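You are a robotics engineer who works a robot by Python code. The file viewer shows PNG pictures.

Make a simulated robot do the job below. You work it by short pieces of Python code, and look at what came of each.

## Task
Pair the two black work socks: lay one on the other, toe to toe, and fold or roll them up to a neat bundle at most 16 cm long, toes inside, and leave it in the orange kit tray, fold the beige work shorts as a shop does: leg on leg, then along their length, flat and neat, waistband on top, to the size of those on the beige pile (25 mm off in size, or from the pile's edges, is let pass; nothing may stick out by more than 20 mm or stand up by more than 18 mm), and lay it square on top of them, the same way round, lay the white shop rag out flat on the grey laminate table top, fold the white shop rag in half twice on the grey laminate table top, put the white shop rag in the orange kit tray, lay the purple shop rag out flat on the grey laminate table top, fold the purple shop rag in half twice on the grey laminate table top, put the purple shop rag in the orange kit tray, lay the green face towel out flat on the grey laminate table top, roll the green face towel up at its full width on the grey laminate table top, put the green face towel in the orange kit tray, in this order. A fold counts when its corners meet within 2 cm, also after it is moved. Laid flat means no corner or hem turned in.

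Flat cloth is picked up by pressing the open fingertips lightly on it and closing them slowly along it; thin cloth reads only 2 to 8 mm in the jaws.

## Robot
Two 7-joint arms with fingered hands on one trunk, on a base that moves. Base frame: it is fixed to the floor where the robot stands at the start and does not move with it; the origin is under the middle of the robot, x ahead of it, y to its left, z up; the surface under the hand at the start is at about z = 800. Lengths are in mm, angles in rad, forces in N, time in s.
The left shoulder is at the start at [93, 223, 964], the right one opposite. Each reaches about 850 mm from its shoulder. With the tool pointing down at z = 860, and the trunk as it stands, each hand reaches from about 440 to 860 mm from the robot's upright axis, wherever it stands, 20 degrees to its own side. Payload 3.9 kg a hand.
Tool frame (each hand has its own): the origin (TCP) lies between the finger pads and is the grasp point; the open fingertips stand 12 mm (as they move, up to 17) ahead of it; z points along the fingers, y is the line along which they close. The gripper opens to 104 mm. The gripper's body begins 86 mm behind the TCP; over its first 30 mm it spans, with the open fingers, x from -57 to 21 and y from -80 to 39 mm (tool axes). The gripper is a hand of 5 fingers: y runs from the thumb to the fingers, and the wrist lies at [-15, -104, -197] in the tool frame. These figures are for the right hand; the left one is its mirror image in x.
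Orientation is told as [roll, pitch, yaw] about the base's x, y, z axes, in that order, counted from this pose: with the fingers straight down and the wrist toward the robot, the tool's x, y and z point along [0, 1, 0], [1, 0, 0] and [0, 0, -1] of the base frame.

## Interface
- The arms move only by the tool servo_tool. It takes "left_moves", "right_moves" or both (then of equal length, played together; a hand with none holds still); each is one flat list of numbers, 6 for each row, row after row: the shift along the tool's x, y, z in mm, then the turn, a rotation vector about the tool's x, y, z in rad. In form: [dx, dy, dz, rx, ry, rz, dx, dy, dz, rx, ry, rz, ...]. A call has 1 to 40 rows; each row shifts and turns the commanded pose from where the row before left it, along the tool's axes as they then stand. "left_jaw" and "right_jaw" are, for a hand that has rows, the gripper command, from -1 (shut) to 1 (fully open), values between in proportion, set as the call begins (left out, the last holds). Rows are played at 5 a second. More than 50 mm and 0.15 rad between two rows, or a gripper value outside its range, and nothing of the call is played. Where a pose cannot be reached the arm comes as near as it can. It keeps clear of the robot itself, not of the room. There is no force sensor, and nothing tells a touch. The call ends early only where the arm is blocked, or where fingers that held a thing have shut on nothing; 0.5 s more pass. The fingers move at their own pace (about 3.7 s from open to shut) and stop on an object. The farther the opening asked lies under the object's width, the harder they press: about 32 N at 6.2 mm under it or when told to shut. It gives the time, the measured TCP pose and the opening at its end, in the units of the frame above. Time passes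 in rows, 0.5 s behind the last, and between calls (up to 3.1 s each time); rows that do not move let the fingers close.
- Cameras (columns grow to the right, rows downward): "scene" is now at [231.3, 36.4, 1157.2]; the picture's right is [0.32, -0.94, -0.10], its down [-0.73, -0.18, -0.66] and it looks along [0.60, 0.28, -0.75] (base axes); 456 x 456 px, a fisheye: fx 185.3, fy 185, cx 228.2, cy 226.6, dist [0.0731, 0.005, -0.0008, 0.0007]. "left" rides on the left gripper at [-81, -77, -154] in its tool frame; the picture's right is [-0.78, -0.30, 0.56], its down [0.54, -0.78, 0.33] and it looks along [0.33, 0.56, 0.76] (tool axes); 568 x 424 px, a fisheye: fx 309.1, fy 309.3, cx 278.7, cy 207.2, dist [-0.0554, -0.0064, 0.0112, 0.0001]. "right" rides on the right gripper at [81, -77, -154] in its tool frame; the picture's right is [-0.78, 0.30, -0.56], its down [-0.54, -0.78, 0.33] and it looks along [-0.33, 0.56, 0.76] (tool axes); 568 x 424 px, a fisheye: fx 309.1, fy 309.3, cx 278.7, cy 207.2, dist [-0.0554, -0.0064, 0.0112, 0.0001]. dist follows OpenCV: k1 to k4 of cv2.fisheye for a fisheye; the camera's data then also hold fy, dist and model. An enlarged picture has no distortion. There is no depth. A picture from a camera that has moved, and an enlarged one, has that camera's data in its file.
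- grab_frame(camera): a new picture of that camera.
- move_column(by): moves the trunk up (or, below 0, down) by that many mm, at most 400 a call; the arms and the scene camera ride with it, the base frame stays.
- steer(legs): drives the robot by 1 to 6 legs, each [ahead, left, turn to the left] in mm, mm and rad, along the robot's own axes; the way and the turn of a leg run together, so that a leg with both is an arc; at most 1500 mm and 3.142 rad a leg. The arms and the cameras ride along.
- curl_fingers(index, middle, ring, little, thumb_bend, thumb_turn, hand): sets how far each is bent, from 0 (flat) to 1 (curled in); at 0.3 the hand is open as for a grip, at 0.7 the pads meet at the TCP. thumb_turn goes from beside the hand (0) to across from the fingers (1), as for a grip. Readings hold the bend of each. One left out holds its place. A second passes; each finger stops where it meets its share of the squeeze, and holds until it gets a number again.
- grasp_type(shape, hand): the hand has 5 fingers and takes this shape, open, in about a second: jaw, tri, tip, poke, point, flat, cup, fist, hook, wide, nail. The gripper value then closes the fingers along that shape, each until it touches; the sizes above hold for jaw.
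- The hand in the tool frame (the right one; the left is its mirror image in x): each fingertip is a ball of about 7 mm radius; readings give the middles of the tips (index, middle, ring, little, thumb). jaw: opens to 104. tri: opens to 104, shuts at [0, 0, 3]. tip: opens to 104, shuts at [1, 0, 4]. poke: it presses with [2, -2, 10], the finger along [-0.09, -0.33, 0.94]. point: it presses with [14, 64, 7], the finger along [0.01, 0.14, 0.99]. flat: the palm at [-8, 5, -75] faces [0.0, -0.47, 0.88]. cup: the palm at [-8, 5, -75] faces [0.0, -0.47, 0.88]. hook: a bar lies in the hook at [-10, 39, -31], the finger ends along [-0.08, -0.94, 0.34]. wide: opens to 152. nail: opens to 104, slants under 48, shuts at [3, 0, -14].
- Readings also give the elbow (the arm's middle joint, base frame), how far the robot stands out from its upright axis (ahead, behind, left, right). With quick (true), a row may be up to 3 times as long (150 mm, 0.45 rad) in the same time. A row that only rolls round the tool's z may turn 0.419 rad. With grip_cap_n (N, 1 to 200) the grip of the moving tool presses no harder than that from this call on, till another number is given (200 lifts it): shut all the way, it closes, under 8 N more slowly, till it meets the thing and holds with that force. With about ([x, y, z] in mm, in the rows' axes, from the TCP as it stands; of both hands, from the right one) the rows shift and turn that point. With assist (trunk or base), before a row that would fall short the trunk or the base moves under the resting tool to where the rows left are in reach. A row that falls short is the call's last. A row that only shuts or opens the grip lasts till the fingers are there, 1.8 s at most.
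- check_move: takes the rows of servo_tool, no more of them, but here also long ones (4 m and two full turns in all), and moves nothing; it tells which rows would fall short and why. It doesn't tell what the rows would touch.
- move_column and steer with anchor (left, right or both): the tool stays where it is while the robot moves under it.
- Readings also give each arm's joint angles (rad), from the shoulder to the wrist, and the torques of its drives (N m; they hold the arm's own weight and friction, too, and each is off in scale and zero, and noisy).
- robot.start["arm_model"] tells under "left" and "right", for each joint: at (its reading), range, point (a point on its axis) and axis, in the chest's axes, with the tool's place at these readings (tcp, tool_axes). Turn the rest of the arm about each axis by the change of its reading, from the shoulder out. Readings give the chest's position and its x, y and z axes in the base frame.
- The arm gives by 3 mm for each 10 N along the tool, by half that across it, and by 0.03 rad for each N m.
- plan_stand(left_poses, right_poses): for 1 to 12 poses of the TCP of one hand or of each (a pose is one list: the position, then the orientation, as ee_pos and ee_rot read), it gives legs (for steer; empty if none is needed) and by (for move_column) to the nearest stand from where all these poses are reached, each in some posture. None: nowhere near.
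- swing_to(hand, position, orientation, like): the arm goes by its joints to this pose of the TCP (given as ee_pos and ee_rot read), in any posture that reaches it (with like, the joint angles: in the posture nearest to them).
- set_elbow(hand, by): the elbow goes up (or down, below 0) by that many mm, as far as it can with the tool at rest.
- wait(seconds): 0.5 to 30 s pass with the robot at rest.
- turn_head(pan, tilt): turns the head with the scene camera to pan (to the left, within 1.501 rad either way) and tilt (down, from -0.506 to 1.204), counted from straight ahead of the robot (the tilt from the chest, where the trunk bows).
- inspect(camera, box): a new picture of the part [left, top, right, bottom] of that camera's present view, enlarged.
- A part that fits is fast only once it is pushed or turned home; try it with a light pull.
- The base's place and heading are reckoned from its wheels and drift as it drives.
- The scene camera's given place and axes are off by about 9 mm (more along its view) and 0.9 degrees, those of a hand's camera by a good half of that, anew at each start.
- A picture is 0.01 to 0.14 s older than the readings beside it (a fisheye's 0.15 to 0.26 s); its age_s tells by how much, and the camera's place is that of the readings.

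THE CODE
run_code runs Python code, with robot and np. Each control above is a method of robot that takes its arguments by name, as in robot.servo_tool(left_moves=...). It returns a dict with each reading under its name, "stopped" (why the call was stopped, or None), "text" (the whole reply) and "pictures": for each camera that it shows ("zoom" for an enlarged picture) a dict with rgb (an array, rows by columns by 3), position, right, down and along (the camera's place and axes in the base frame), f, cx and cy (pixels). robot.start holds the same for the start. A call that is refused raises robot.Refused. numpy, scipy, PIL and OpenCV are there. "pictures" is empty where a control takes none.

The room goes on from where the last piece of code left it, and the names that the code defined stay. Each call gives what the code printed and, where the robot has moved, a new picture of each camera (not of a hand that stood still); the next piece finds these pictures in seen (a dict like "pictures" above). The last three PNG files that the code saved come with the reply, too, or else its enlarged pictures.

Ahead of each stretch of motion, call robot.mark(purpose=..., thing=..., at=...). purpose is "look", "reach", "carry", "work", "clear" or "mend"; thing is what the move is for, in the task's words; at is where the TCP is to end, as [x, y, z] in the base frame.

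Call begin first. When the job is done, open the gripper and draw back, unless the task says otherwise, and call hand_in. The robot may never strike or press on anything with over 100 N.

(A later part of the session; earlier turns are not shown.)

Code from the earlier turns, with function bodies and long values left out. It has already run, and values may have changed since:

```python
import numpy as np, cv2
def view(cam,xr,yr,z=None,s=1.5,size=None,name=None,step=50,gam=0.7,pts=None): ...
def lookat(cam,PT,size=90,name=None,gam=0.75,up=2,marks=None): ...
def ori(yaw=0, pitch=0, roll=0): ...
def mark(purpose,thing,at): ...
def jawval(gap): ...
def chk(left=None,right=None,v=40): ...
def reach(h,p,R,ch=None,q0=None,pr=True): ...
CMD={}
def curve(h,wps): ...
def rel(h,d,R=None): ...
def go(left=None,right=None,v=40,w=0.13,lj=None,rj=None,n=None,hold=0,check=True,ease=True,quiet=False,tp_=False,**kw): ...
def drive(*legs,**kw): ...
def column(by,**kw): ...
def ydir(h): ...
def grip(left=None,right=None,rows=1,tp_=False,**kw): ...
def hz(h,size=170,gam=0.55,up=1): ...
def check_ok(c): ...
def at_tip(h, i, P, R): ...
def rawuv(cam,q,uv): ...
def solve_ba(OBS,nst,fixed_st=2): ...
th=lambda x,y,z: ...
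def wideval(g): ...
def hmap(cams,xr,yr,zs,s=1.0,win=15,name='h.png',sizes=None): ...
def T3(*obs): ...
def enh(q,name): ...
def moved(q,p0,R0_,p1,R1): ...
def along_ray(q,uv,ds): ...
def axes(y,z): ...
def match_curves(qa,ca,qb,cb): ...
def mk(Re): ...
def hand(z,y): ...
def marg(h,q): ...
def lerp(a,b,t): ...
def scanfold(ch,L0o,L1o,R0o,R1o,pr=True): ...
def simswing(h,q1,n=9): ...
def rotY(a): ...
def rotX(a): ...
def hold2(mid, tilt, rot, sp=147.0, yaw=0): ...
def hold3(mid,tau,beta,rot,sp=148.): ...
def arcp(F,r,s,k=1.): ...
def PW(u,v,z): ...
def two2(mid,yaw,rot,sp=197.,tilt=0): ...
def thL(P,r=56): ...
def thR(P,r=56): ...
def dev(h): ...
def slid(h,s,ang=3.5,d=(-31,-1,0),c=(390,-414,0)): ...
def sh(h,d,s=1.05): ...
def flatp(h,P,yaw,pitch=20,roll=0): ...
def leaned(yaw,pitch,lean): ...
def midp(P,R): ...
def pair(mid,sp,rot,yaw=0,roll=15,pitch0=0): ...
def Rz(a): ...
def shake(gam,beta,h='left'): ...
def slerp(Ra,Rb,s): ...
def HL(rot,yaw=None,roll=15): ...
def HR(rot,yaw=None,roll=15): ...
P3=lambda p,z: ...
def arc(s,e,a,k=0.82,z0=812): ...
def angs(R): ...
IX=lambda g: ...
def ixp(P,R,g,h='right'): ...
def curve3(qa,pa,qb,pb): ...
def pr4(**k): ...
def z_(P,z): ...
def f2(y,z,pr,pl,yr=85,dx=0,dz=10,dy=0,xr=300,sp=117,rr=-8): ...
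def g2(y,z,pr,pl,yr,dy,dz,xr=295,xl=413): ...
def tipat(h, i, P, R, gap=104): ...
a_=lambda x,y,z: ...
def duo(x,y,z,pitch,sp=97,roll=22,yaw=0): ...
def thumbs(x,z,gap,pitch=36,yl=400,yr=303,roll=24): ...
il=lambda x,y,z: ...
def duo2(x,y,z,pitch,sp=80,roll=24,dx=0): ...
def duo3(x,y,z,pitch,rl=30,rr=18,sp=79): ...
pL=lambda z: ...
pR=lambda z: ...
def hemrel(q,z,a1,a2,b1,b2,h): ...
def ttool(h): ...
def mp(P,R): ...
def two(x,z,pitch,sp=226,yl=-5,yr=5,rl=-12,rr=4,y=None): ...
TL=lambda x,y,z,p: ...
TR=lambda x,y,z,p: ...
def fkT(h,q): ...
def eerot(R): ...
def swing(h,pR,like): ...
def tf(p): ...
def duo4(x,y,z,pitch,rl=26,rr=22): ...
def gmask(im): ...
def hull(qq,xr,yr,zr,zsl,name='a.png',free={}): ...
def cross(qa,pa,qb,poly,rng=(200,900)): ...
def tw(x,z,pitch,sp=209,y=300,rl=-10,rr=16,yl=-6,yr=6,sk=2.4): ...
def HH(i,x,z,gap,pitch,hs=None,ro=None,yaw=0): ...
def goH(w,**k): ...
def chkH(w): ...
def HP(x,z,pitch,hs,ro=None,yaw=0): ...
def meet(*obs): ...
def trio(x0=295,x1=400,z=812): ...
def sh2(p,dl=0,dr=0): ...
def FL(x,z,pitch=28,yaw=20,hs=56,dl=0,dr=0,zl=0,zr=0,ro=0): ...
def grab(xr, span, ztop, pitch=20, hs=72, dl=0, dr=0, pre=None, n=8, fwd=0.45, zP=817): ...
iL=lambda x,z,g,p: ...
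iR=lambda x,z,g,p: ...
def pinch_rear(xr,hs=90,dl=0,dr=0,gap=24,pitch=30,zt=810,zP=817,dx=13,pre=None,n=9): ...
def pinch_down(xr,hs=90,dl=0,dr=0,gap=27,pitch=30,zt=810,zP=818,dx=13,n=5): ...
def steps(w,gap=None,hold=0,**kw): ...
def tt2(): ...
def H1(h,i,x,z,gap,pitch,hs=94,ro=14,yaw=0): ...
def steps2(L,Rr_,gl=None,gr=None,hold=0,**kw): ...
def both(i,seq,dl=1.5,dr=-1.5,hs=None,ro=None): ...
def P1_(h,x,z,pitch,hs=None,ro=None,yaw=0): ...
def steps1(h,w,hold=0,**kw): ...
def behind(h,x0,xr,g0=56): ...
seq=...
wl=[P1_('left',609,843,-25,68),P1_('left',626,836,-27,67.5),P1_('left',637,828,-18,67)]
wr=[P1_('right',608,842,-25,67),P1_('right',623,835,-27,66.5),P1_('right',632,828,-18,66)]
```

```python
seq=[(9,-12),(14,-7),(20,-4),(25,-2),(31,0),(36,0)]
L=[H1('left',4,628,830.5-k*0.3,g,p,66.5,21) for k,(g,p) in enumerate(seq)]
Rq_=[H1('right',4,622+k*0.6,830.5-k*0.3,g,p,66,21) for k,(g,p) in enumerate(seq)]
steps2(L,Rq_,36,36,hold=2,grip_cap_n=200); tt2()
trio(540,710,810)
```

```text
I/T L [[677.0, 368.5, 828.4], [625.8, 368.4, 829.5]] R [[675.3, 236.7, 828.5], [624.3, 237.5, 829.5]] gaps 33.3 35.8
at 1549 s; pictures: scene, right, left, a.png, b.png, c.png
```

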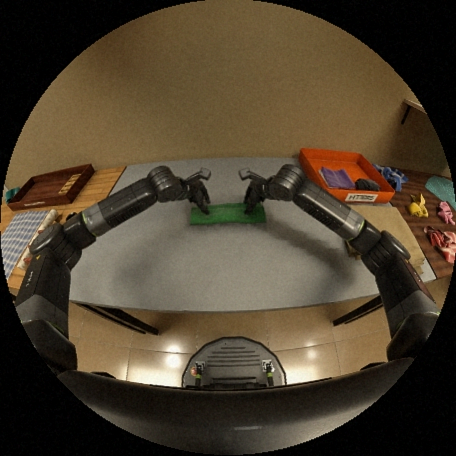

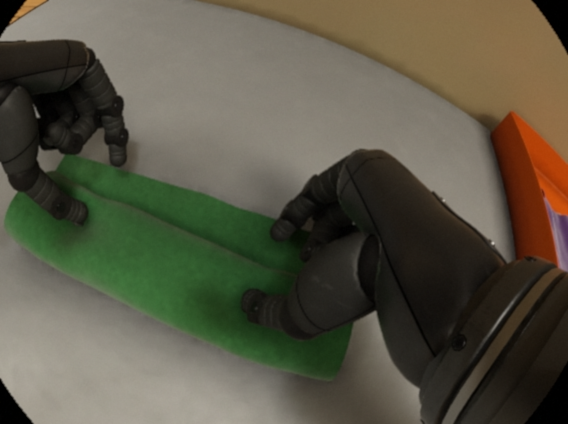

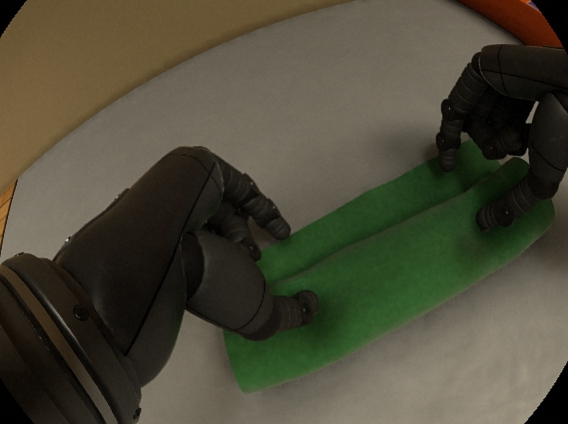

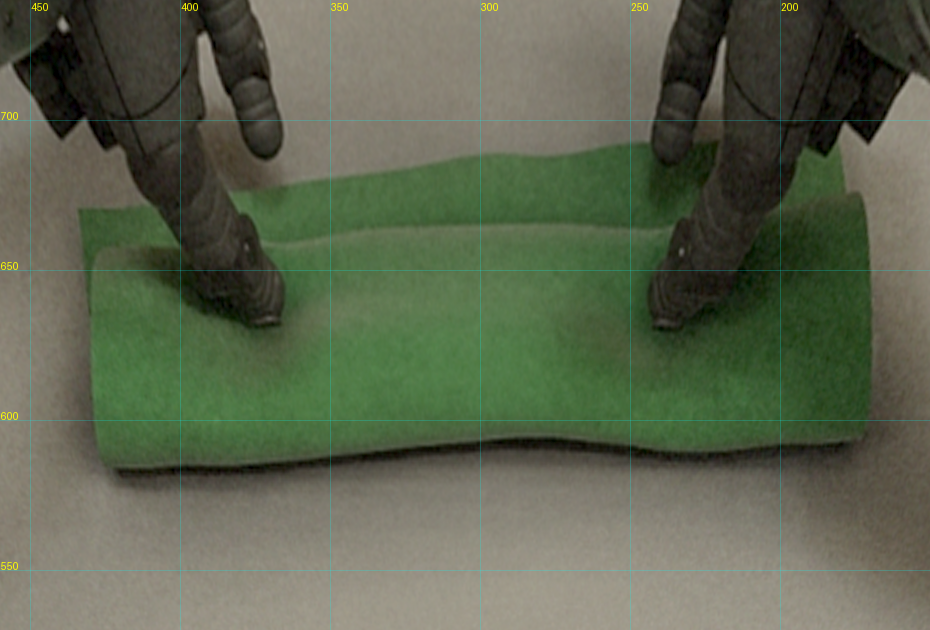

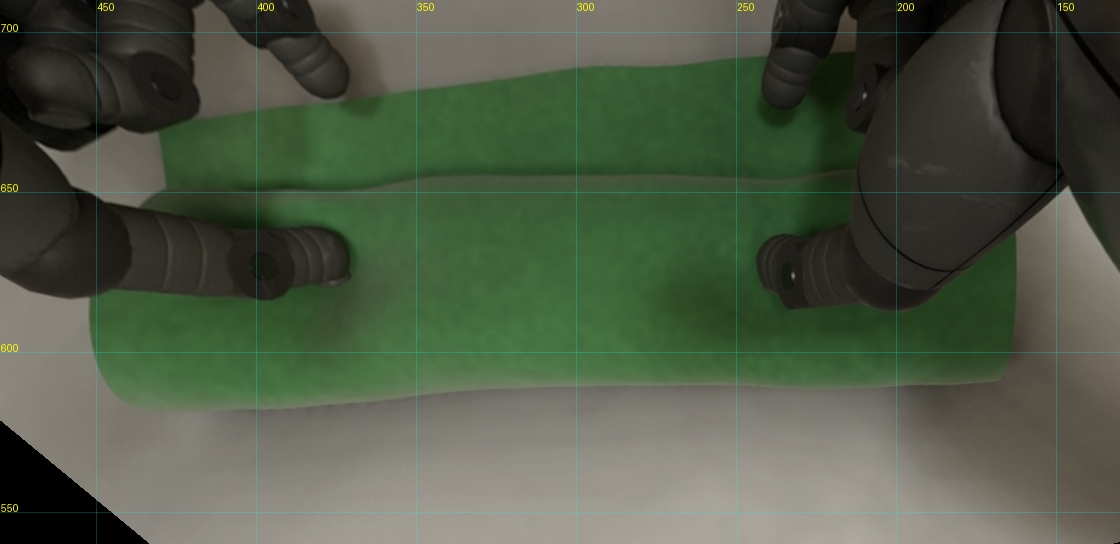

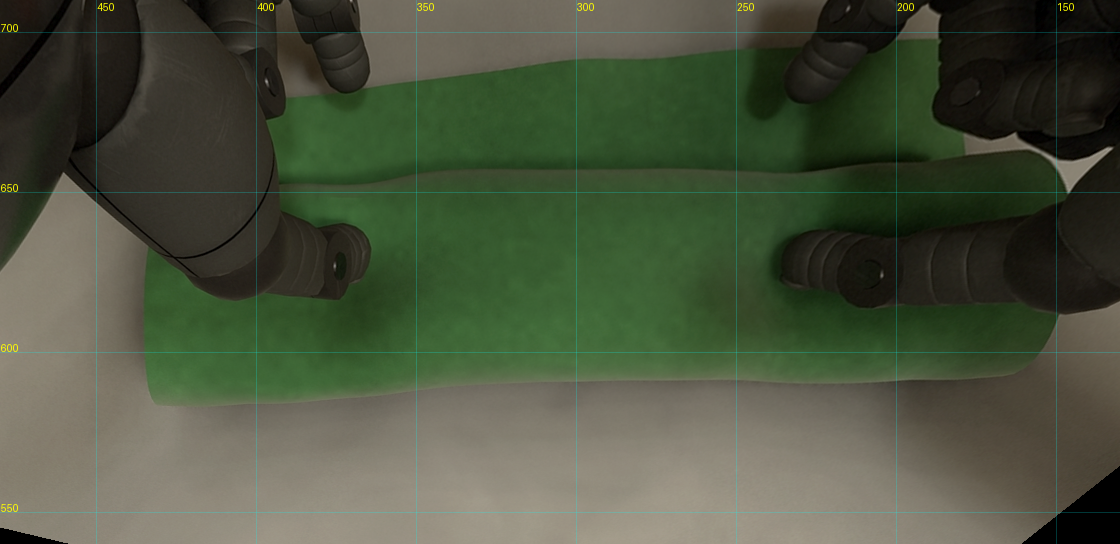

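```python
mark('reach','green face towel',[597,302,830])
def behind(h,x0,xr,g0=36,zt=852):
    w=[H1(h,4,x0,zt-8,g0-4,2,65,21),H1(h,4,x0-20,zt,28,8,65,21),H1(h,4,xr-12,zt-9,27,22,65,21),H1(h,4,xr-10,819,27,38,65,21)]
    kw=dict(lj=jawval(27)) if h=='left' else dict(rj=jawval(27))
    go(**{h:w},n=8,quiet=True,grip_cap_n=200,**kw)
behind('left',627,585); behind('right',625,589)
tt2()
trio(540,710,810)
```

```text
I/T L [[607.4, 366.1, 842.8], [575.0, 367.2, 818.4]] R [[611.6, 237.3, 844.3], [579.0, 237.7, 818.4]] gaps 24.0 26.1
at 1553 s; pictures: scene, right, left, a.png, b.png, c.png
```

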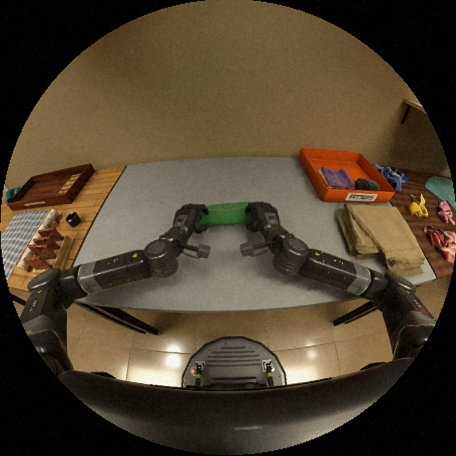

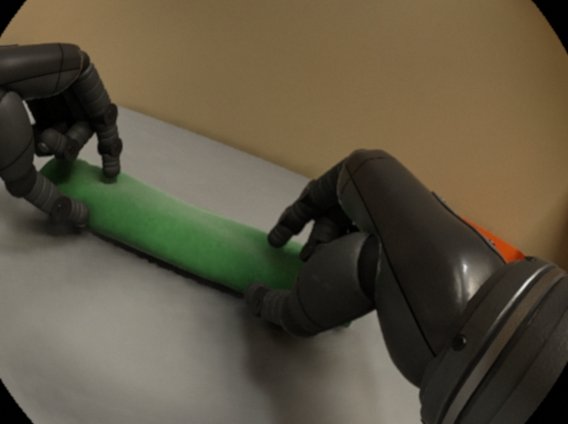

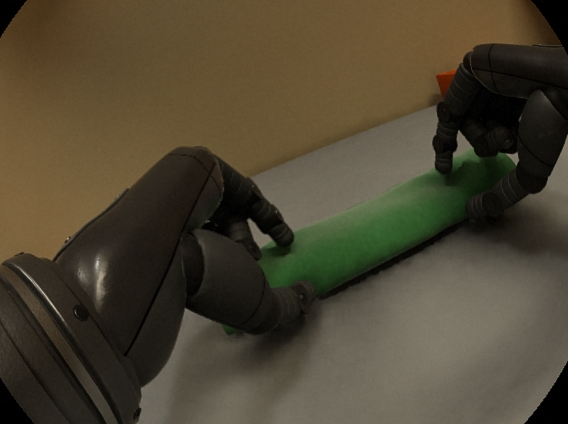

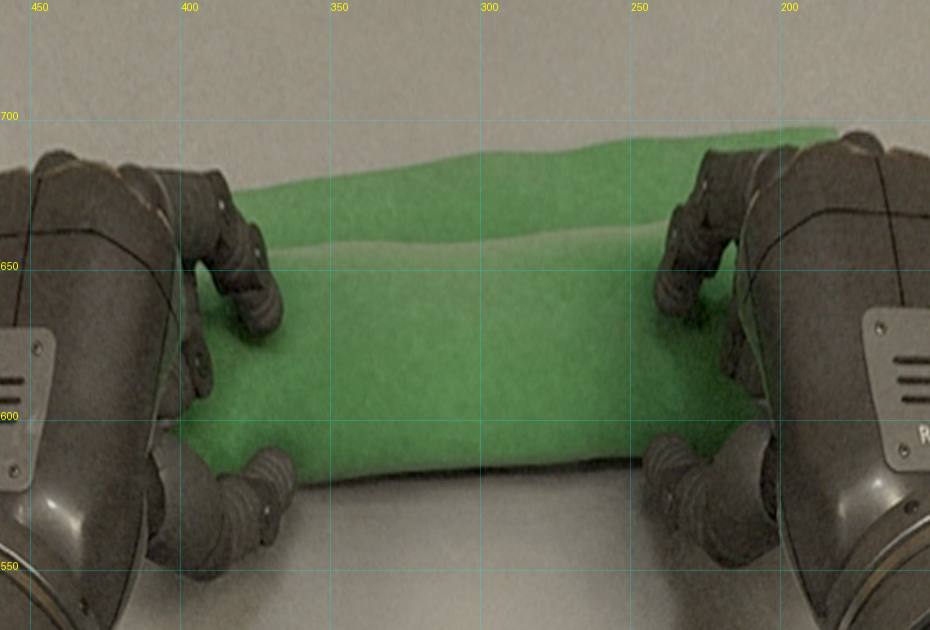

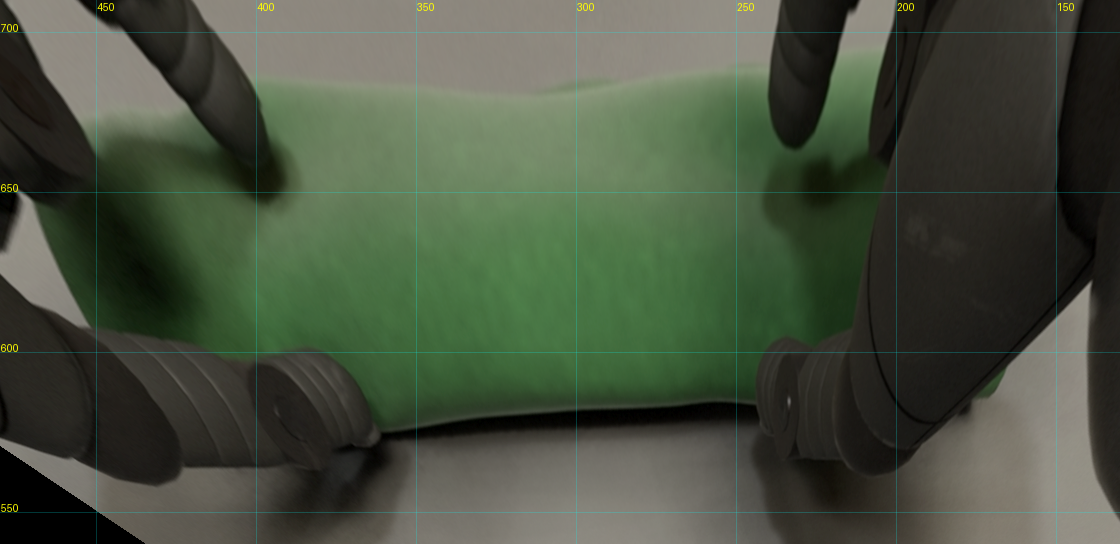

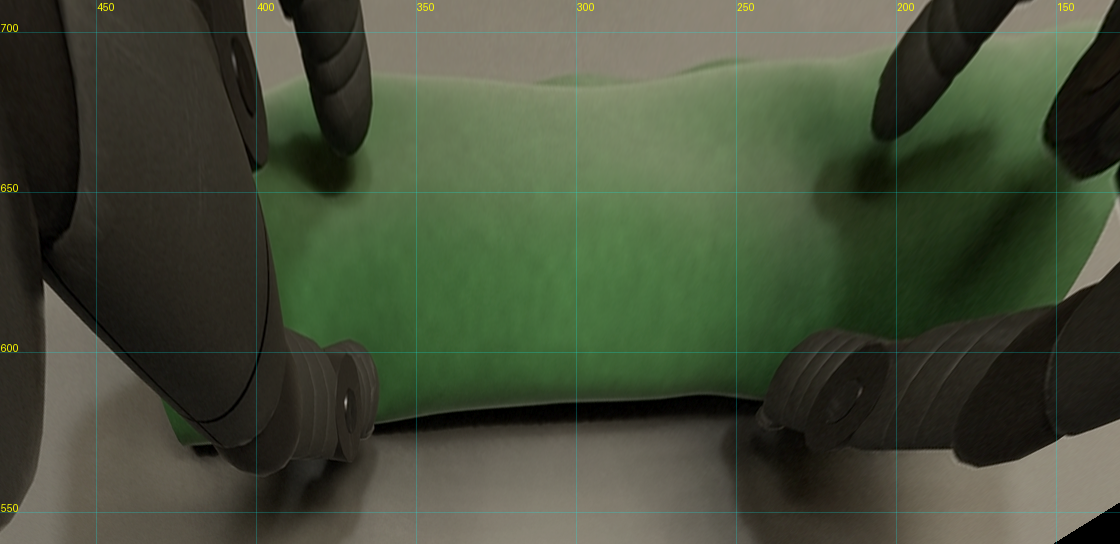

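```python
mark('reach','green face towel',[592,302,817])
go(left=[H1('left',4,567,817,27,36,65,21),H1('left',4,567,810,27,28,65,21)],right=[H1('right',4,577,815,27,34,65,21),H1('right',4,578,810,27,28,65,21)],n=4,hold=1,quiet=True); tt2()
go(left=[P1_('left',587,817,24,65)],right=[P1_('right',598,817,24,65)],n=3,lj=-1,rj=-1,hold=4,quiet=True,grip_cap_n=8); tt2()
trio(540,710,810)
```

```text
I/T L [[602.4, 366.4, 827.6], [566.2, 366.8, 809.8]] R [[614.6, 237.3, 829.6], [578.0, 237.7, 809.8]] gaps 24.2 26.1
I/T L [[596.1, 365.3, 820.0], [579.5, 367.1, 816.7]] R [[603.7, 240.0, 819.6], [588.5, 238.5, 813.6]] gaps 0.0 0.0
at 1556 s; pictures: scene, right, left, a.png, b.png, c.png
```

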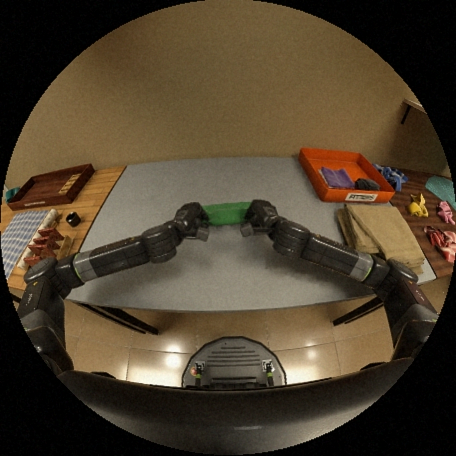

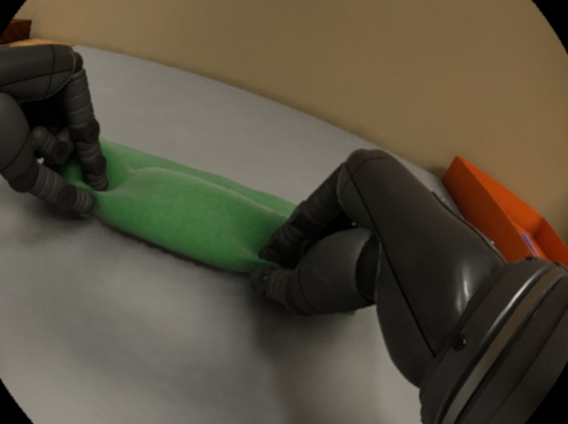

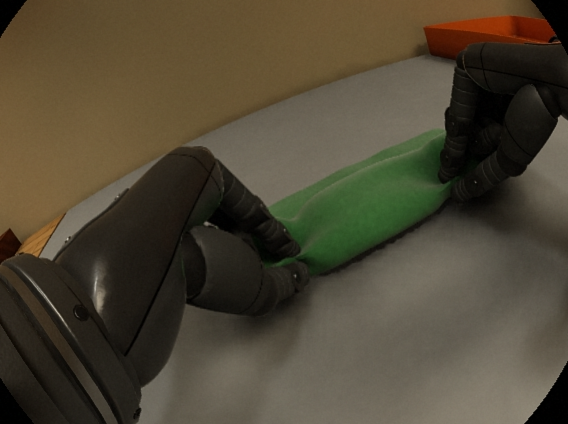

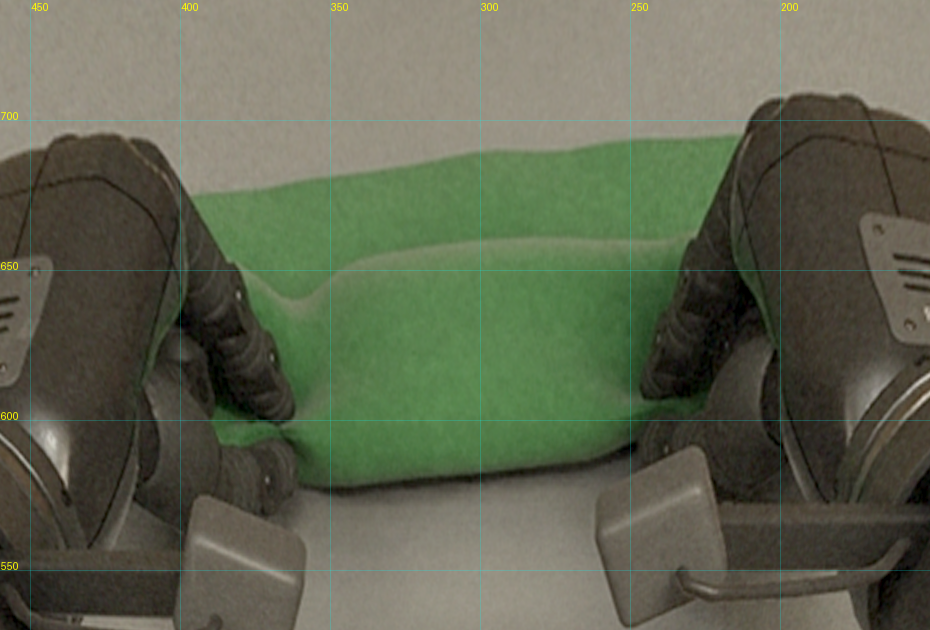

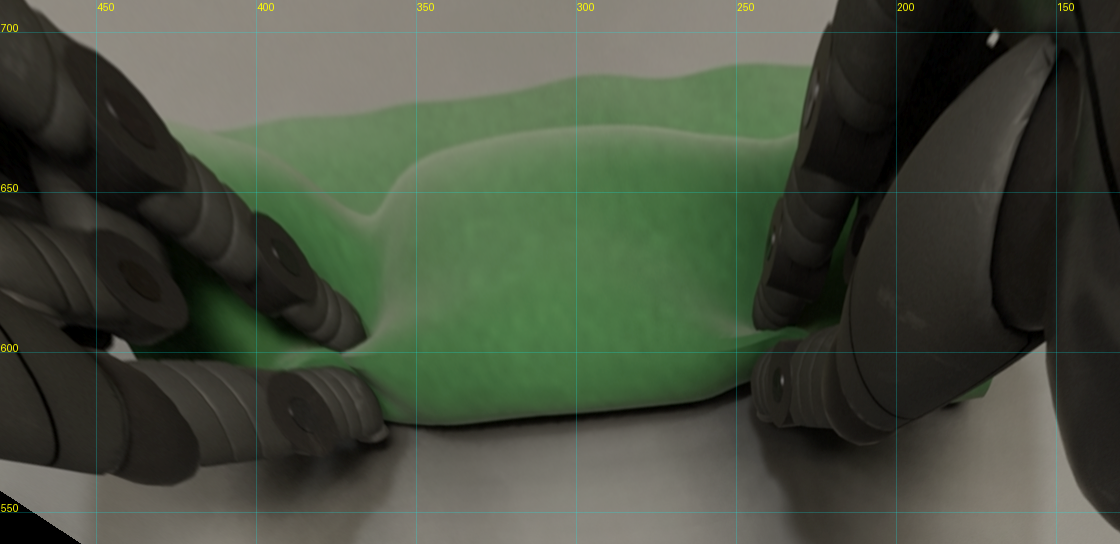

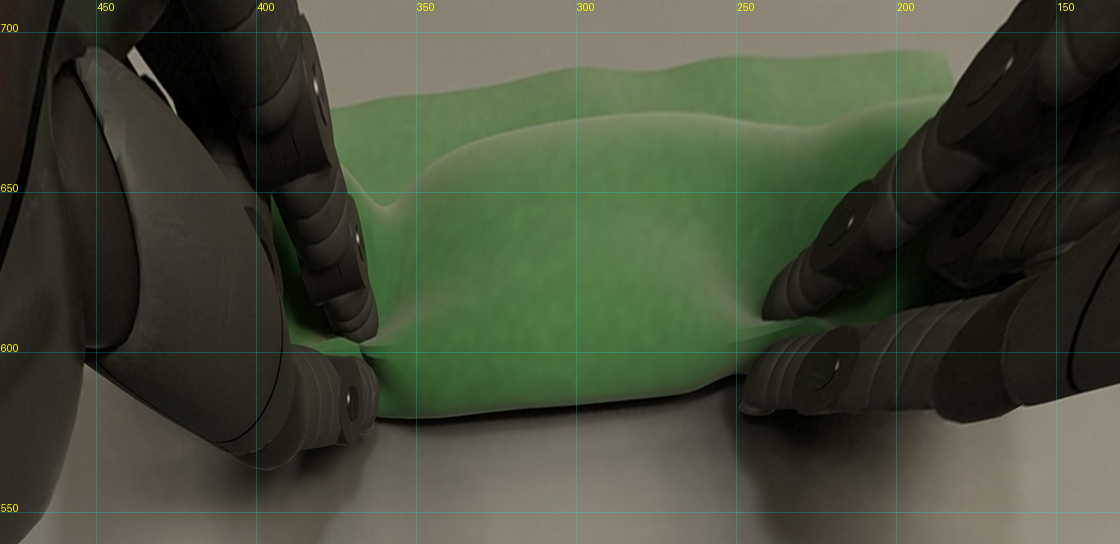

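```python
mark('work','green face towel',[648,302,847])
wl=[P1_('left',594,832,12,66),P1_('left',614,843,-3,67.5),P1_('left',641,847,-17,68)]
wr=[P1_('right',605,832,12,66),P1_('right',625,844,-3,67),P1_('right',652,848,-17,67.5)]
go(left=wl,right=wr,n=9,hold=2,quiet=True); tt2()
trio(570,740,810)
```

```text
I/T L [[647.2, 367.6, 844.6], [631.9, 368.6, 851.2]] R [[656.8, 238.4, 847.0], [640.4, 236.6, 851.6]] gaps 0.0 0.0
at 1559 s; pictures: scene, right, left, a.png, b.png, c.png
```

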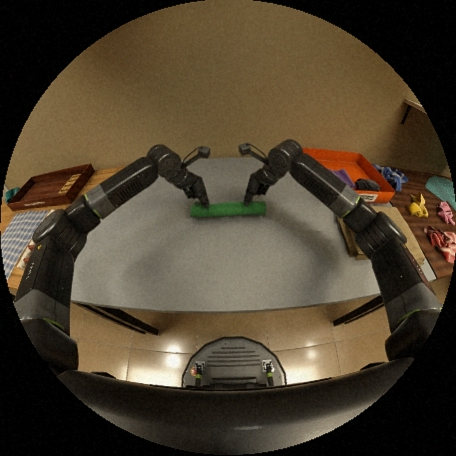

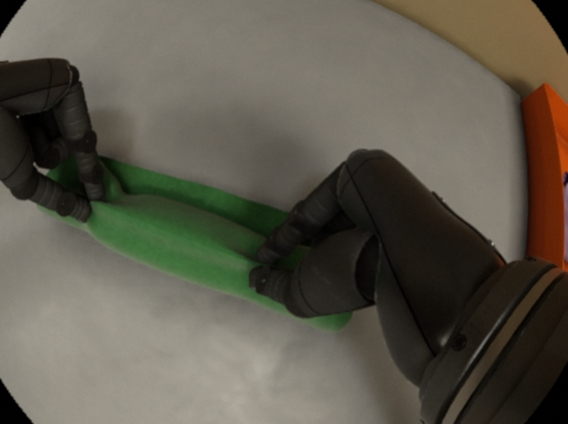

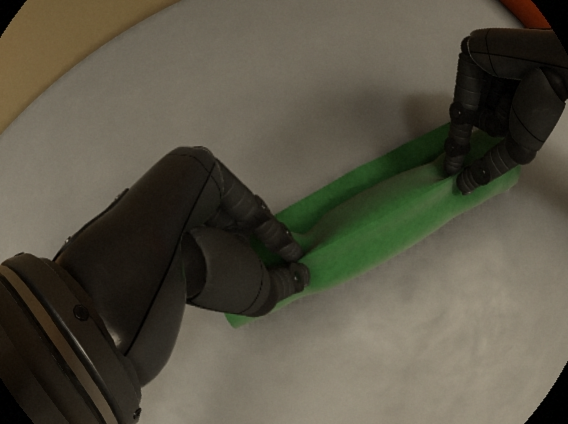

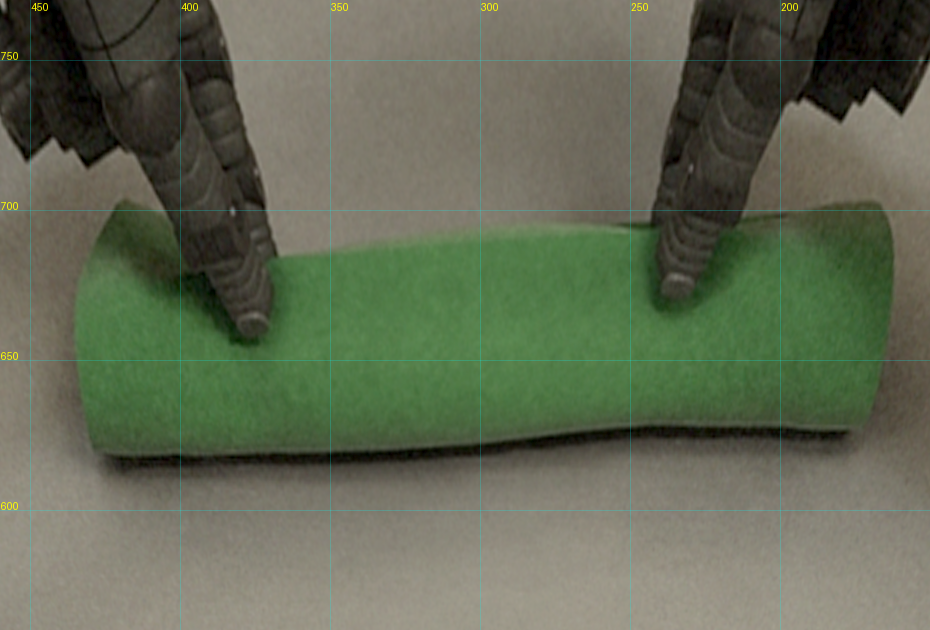

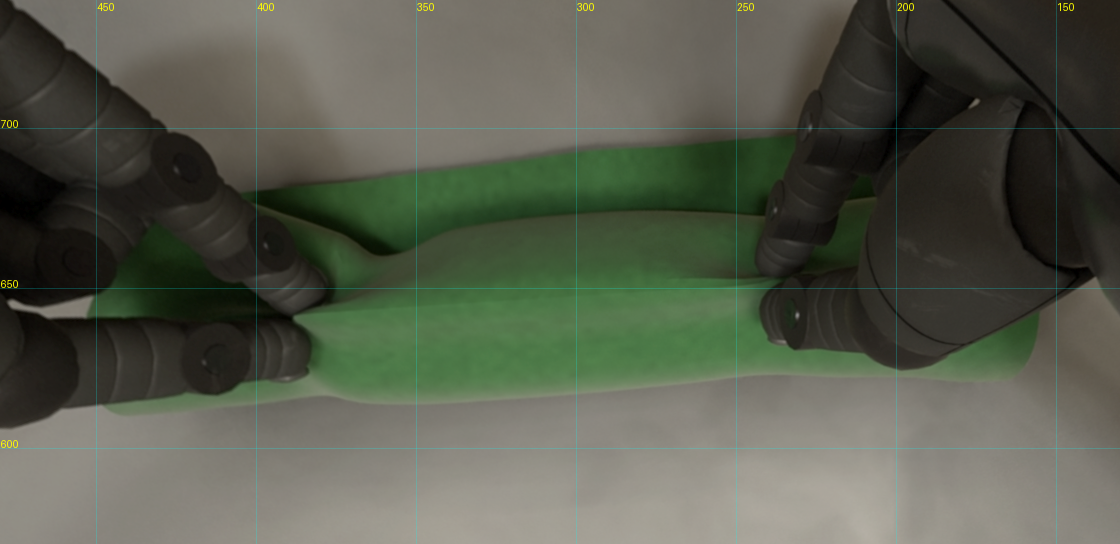

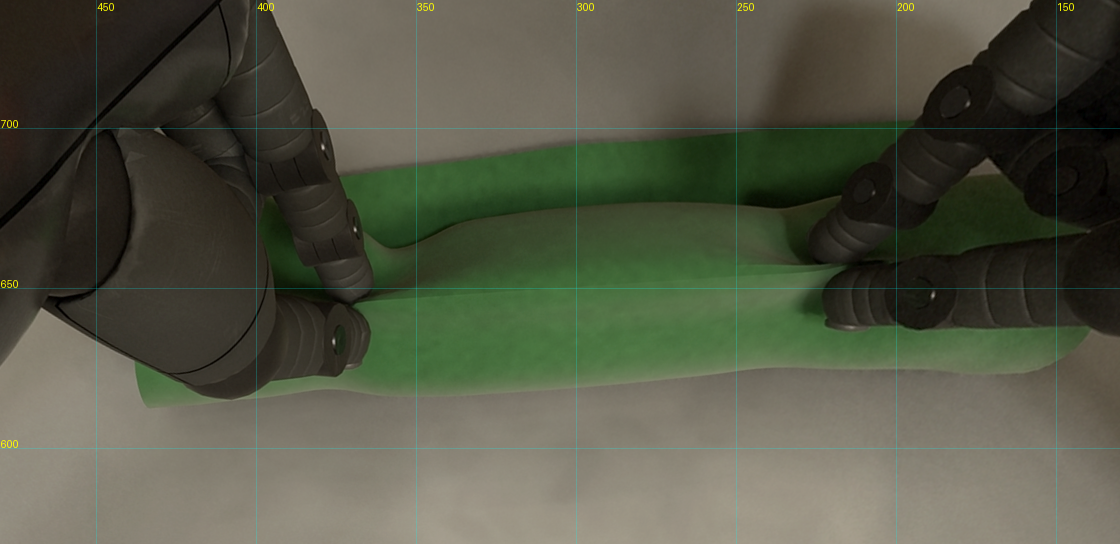

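```python
wl=[P1_('left',664,845,-23,68),P1_('left',684,838,-25,67.5),P1_('left',699,827,-18,67)]
wr=[P1_('right',677,846,-23,67.5),P1_('right',699,839,-25,67),P1_('right',715,828,-18,66.5)]
print(chk(left=wl,right=wr)['text'][:200])
go(left=wl,right=wr,n=9,hold=2,quiet=True); tt2()
trio(610,770,810)
```

```text
every row is in reach
left fingertips at the last pose, as now bent (base frame): [[537.0, 586.0, 824.0], [533.0, 619.0, 879.0], [526.0, 636.0, 881.0], [521.0, 648.0, 882.0], [523.0, 582.0, 830.0]]
ri
I/T L [[705.1, 367.1, 823.9], [690.0, 368.1, 830.8]] R [[720.5, 238.8, 826.7], [704.1, 237.0, 831.6]] gaps 0.0 0.0
at 1562 s; pictures: scene, right, left, a.png, b.png, c.png
```

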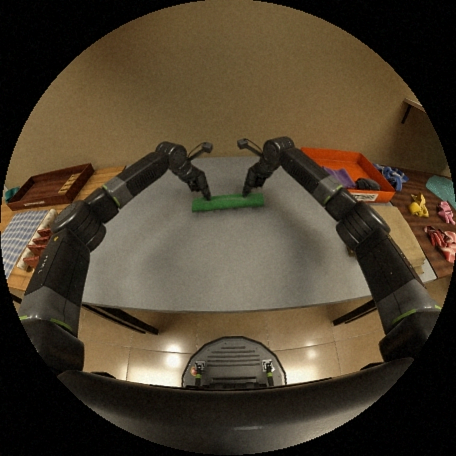

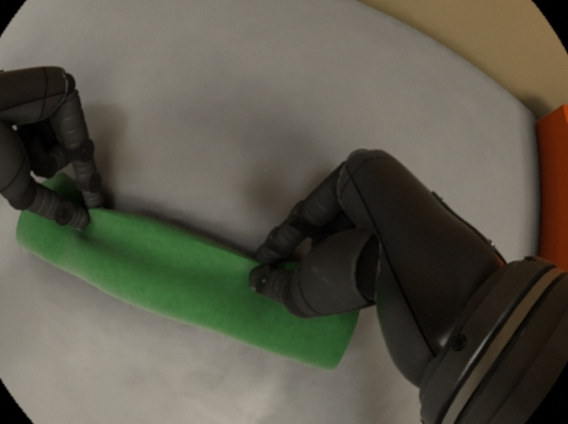

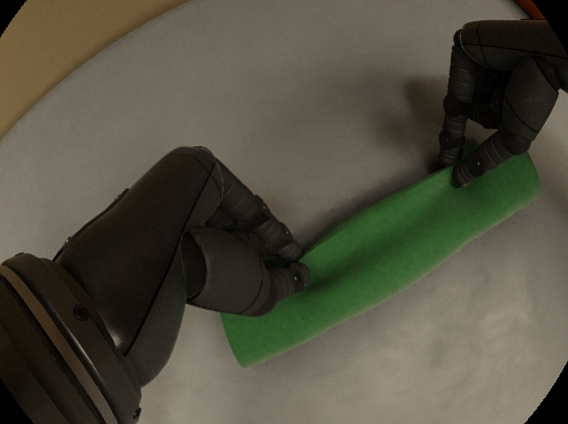

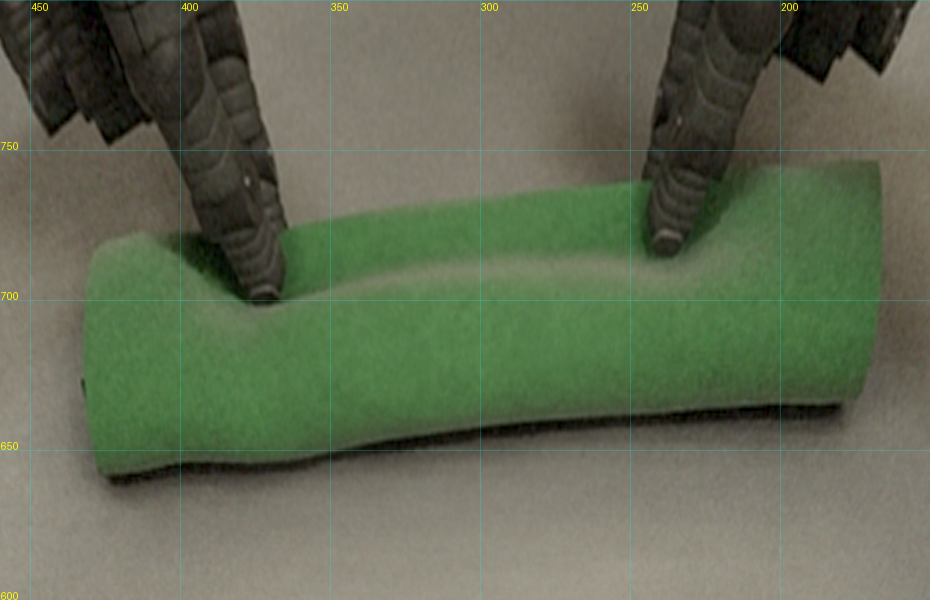

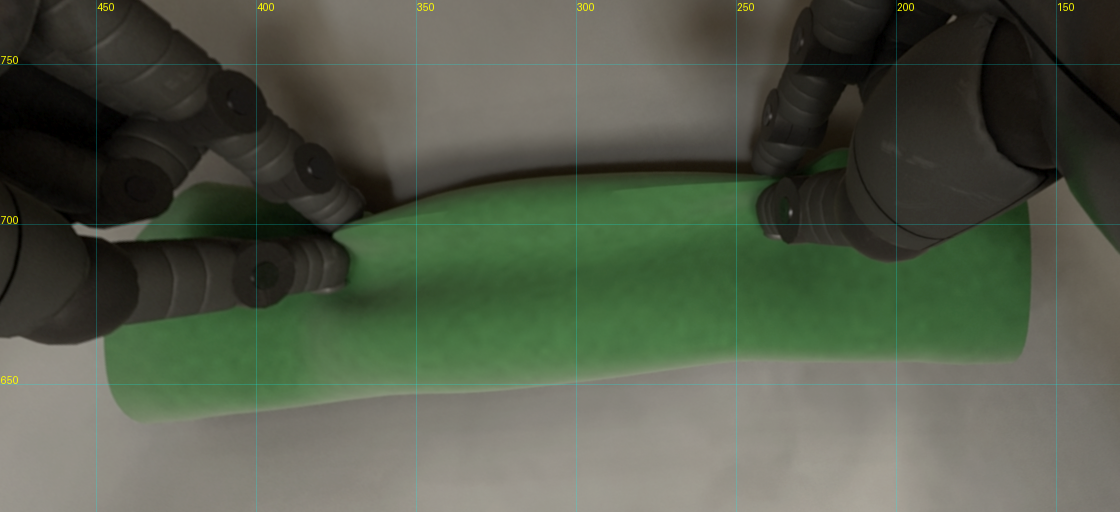

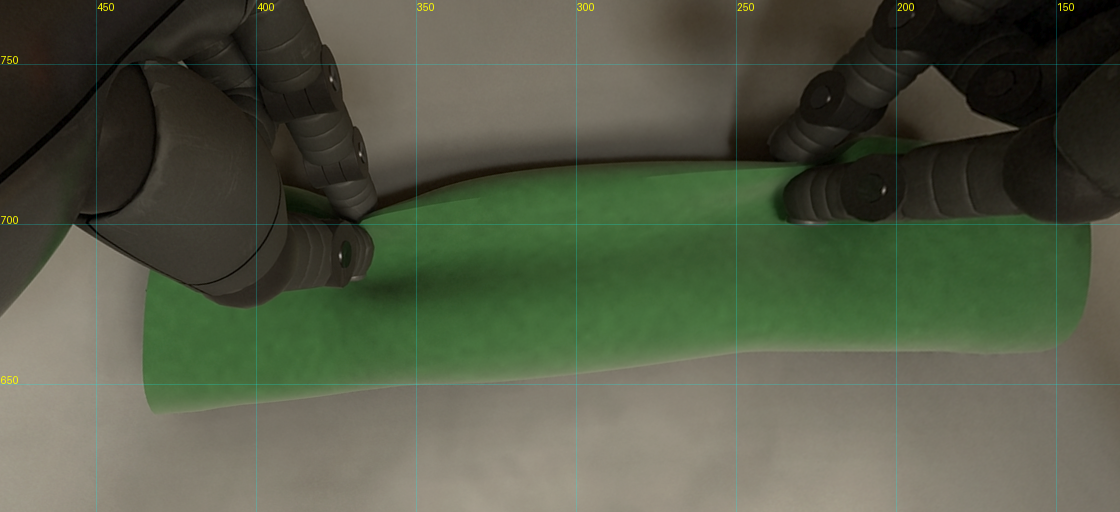

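```python
seq=[(9,-12),(14,-7),(20,-4),(25,-2),(31,0),(37,0),(42,0)]
L=[H1('left',4,690.5,831+k*0.3,g,p,66.5,21) for k,(g,p) in enumerate(seq)]
Rq_=[H1('right',4,705,831.5+k*0.3,g,p,65.5,21) for k,(g,p) in enumerate(seq)]
steps2(L,Rq_,42,42,hold=2,grip_cap_n=200); tt2()
trio(610,770,810)
```

```text
I/T L [[746.3, 368.8, 831.6], [689.0, 369.8, 833.2]] R [[762.9, 236.6, 832.7], [705.6, 237.1, 832.9]] gaps 41.2 42.4
at 1564 s; pictures: scene, right, left, a.png, b.png, c.png
```

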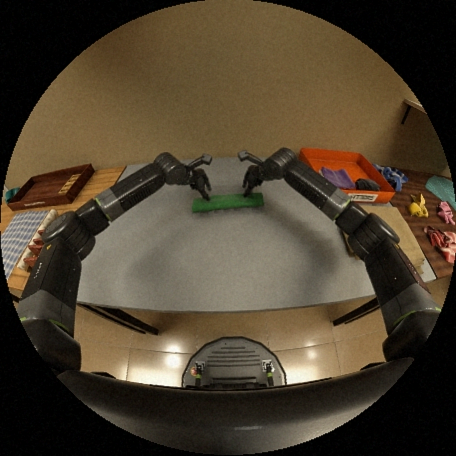

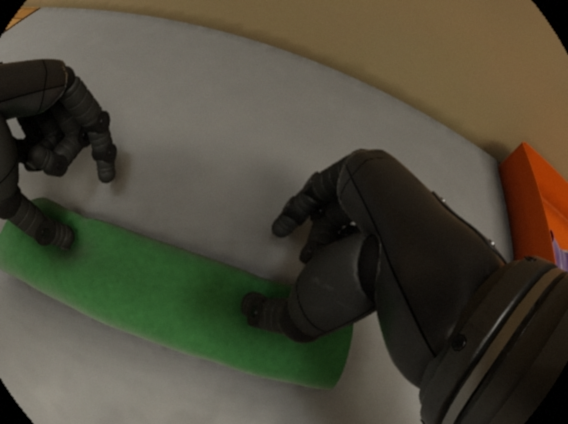

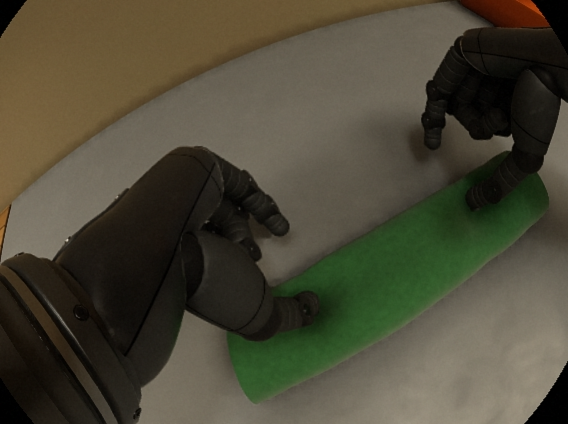

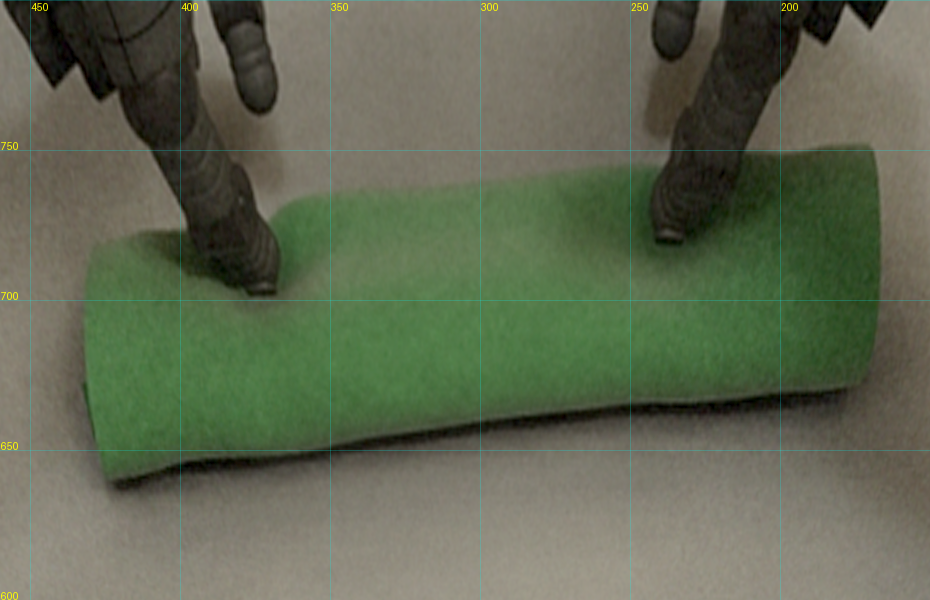

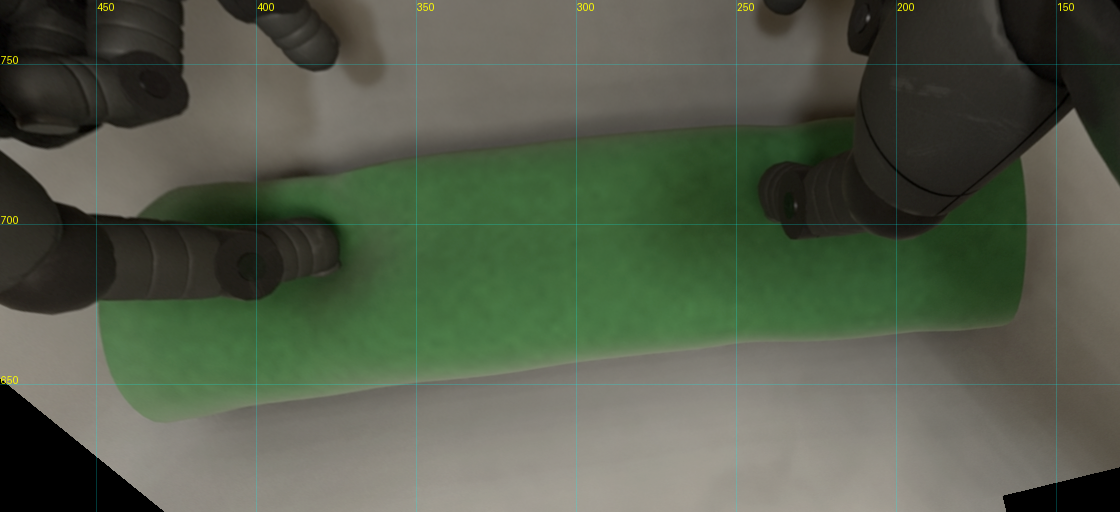

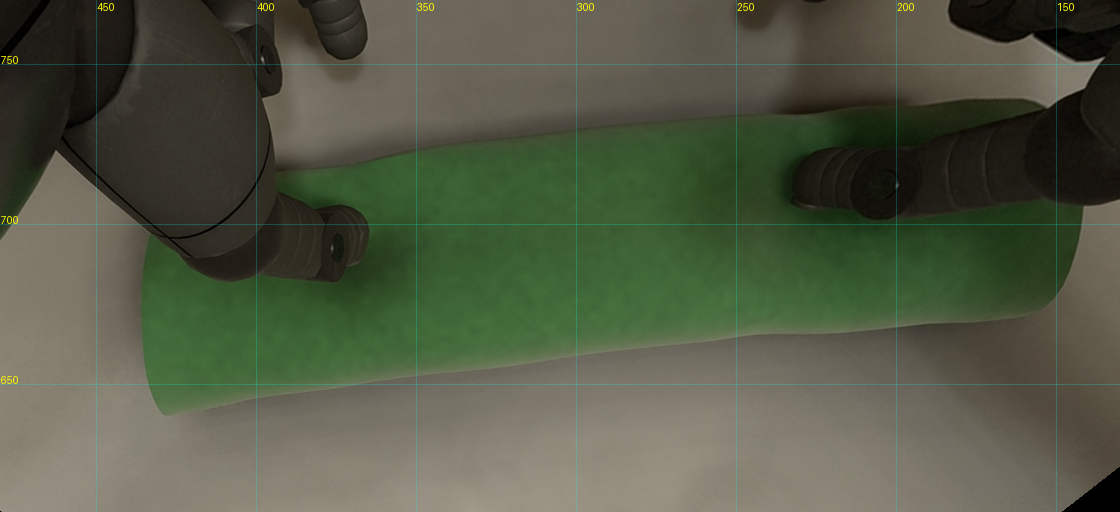

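```python
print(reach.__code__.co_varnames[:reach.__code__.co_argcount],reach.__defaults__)
for P_,ypr in [((745,490,850),(0,0,-68)),((720,480,850),(-25,10,-60)),((700,470,845),(-45,25,-45)),((690,470,840),(-55,35,-30))]:
    R_=ori(*ypr); cam_=np.array(P_)+R_@np.array([-81,-77,-154.]); al=R_@np.array([0.33,0.56,0.76]); d=np.array([675,428,820])-cam_
    wr_=np.array(P_)+R_@np.array([15,-104,-197.])
    box=np.array([[x,y,z] for x in(-24,58) for y in(-80,39) for z in(-116,-86)]+[[43,30,-35],[0,35,10],[0,-35,10]])
    print(P_,ypr,'cam',cam_.round(),'off-axis',np.degrees(np.arccos(d@al/np.linalg.norm(d)/np.linalg.norm(al))).round(),'elev',np.degrees(np.arcsin(-d[2]/np.linalg.norm(d))).round(),'az',np.degrees(np.arctan2(d[1],d[0])).round(),'wrist',wr_.round(),'lowest',(np.array(P_)+box@R_.T)[:,2].min().round())
    print('   ',reach('left',np.array(P_,float),R_))
```

```text
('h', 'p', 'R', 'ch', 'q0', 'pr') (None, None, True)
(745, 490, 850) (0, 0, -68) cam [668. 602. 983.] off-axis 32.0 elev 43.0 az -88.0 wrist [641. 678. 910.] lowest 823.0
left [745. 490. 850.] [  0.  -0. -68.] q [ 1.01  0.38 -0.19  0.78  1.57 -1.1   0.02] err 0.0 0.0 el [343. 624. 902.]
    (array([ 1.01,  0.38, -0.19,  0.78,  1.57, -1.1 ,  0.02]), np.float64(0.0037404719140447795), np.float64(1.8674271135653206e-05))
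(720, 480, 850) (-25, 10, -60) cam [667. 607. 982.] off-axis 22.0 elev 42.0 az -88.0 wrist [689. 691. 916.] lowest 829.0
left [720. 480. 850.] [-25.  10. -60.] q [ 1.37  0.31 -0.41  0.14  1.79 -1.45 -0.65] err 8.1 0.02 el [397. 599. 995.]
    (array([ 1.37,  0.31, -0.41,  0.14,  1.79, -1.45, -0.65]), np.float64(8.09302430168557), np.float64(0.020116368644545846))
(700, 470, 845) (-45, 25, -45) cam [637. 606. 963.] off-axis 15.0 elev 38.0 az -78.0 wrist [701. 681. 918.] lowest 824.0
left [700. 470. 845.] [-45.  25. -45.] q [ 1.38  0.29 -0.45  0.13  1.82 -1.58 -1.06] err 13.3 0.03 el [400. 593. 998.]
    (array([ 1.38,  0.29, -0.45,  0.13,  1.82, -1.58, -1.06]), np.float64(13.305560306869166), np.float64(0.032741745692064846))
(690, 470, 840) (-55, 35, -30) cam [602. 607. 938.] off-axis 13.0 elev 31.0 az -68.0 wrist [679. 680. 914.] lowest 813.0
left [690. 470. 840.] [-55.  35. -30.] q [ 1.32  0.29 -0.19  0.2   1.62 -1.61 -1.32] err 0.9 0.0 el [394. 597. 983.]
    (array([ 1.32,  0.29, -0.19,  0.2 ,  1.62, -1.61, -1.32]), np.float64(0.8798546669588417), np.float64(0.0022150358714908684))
at 1564 s; pictures: none, as the robot has not moved
```

```python
PL_=np.array([700,525,846.]); RL_=ori(0,8,-68)
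print(reach('left',PL_,RL_))
mark('clear','green face towel',PL_)
p,R_=CMD['left']
wl=[(p+[0,2,22],R_),(np.array([712,430,885.]),ori(0,3,-40)),(np.array([703,495,865.]),ori(0,7,-60)),(PL_,RL_)]
print(chk(left=wl)['text'][:300])
go(left=wl,hold=1)
p,R_=CMD['right']
mark('clear','green face towel',p+[0,0,40])
go(right=[(p+[0,0,14],R_),(p+[-4,0,42],R_)],n=6,hold=4)
tt2()
q=lookat('left',(676,428,820),size=130,name='a.png')
view('scene',(600,790),(150,460),z=812,s=3,name='b.png')
view('right',(610,770),(130,480),z=815,s=3.2,name='c.png',gam=0.8)
```

```text
left [700. 525. 846.] [ -0.   8. -68.] q [ 0.81  0.44 -0.05  1.03  1.63 -1.12 -0.06] err 0.0 0.0 el [294. 645. 862.]
(array([ 0.81,  0.44, -0.05,  1.03,  1.63, -1.12, -0.06]), np.float64(0.0018382499662728475), np.float64(1.4530747925481381e-05))
every row is in reach
left fingertips at the last pose, as now bent (base frame): [[505.0, 739.0, 848.0], [456.0, 775.0, 854.0], [450.0, 788.0, 843.0], [447.0, 797.0, 835.0], [452.0, 721.0, 841.0]]
t 1566.7 stopped None baseT [ 49. 280.] 0.02
  left [699.9 525.4 845.9] ypr [  0.2   7.9 -67.9] gap 41.7 q [ 0.92  0.72 -0.66  1.05  2.22 -0.82 -0.18] el [283. 713. 912.]
t 1568.8 stopped None baseT [ 49. 280.] 0.02
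  right [729.5 235.7 878. ] ypr [-0.1 -0.1 21.1] gap 42.8 q [ 1.38  0.39 -1.08  1.28  0.92 -1.13  0.93] el [401. -46. 991.]
I/T L [[728.0, 521.7, 848.7], [671.2, 523.4, 840.9]] R [[759.0, 237.0, 874.3], [700.7, 237.0, 875.5]] gaps 41.7 42.8
at 1569 s; pictures: scene, right, left, a.png, b.png, c.png
```

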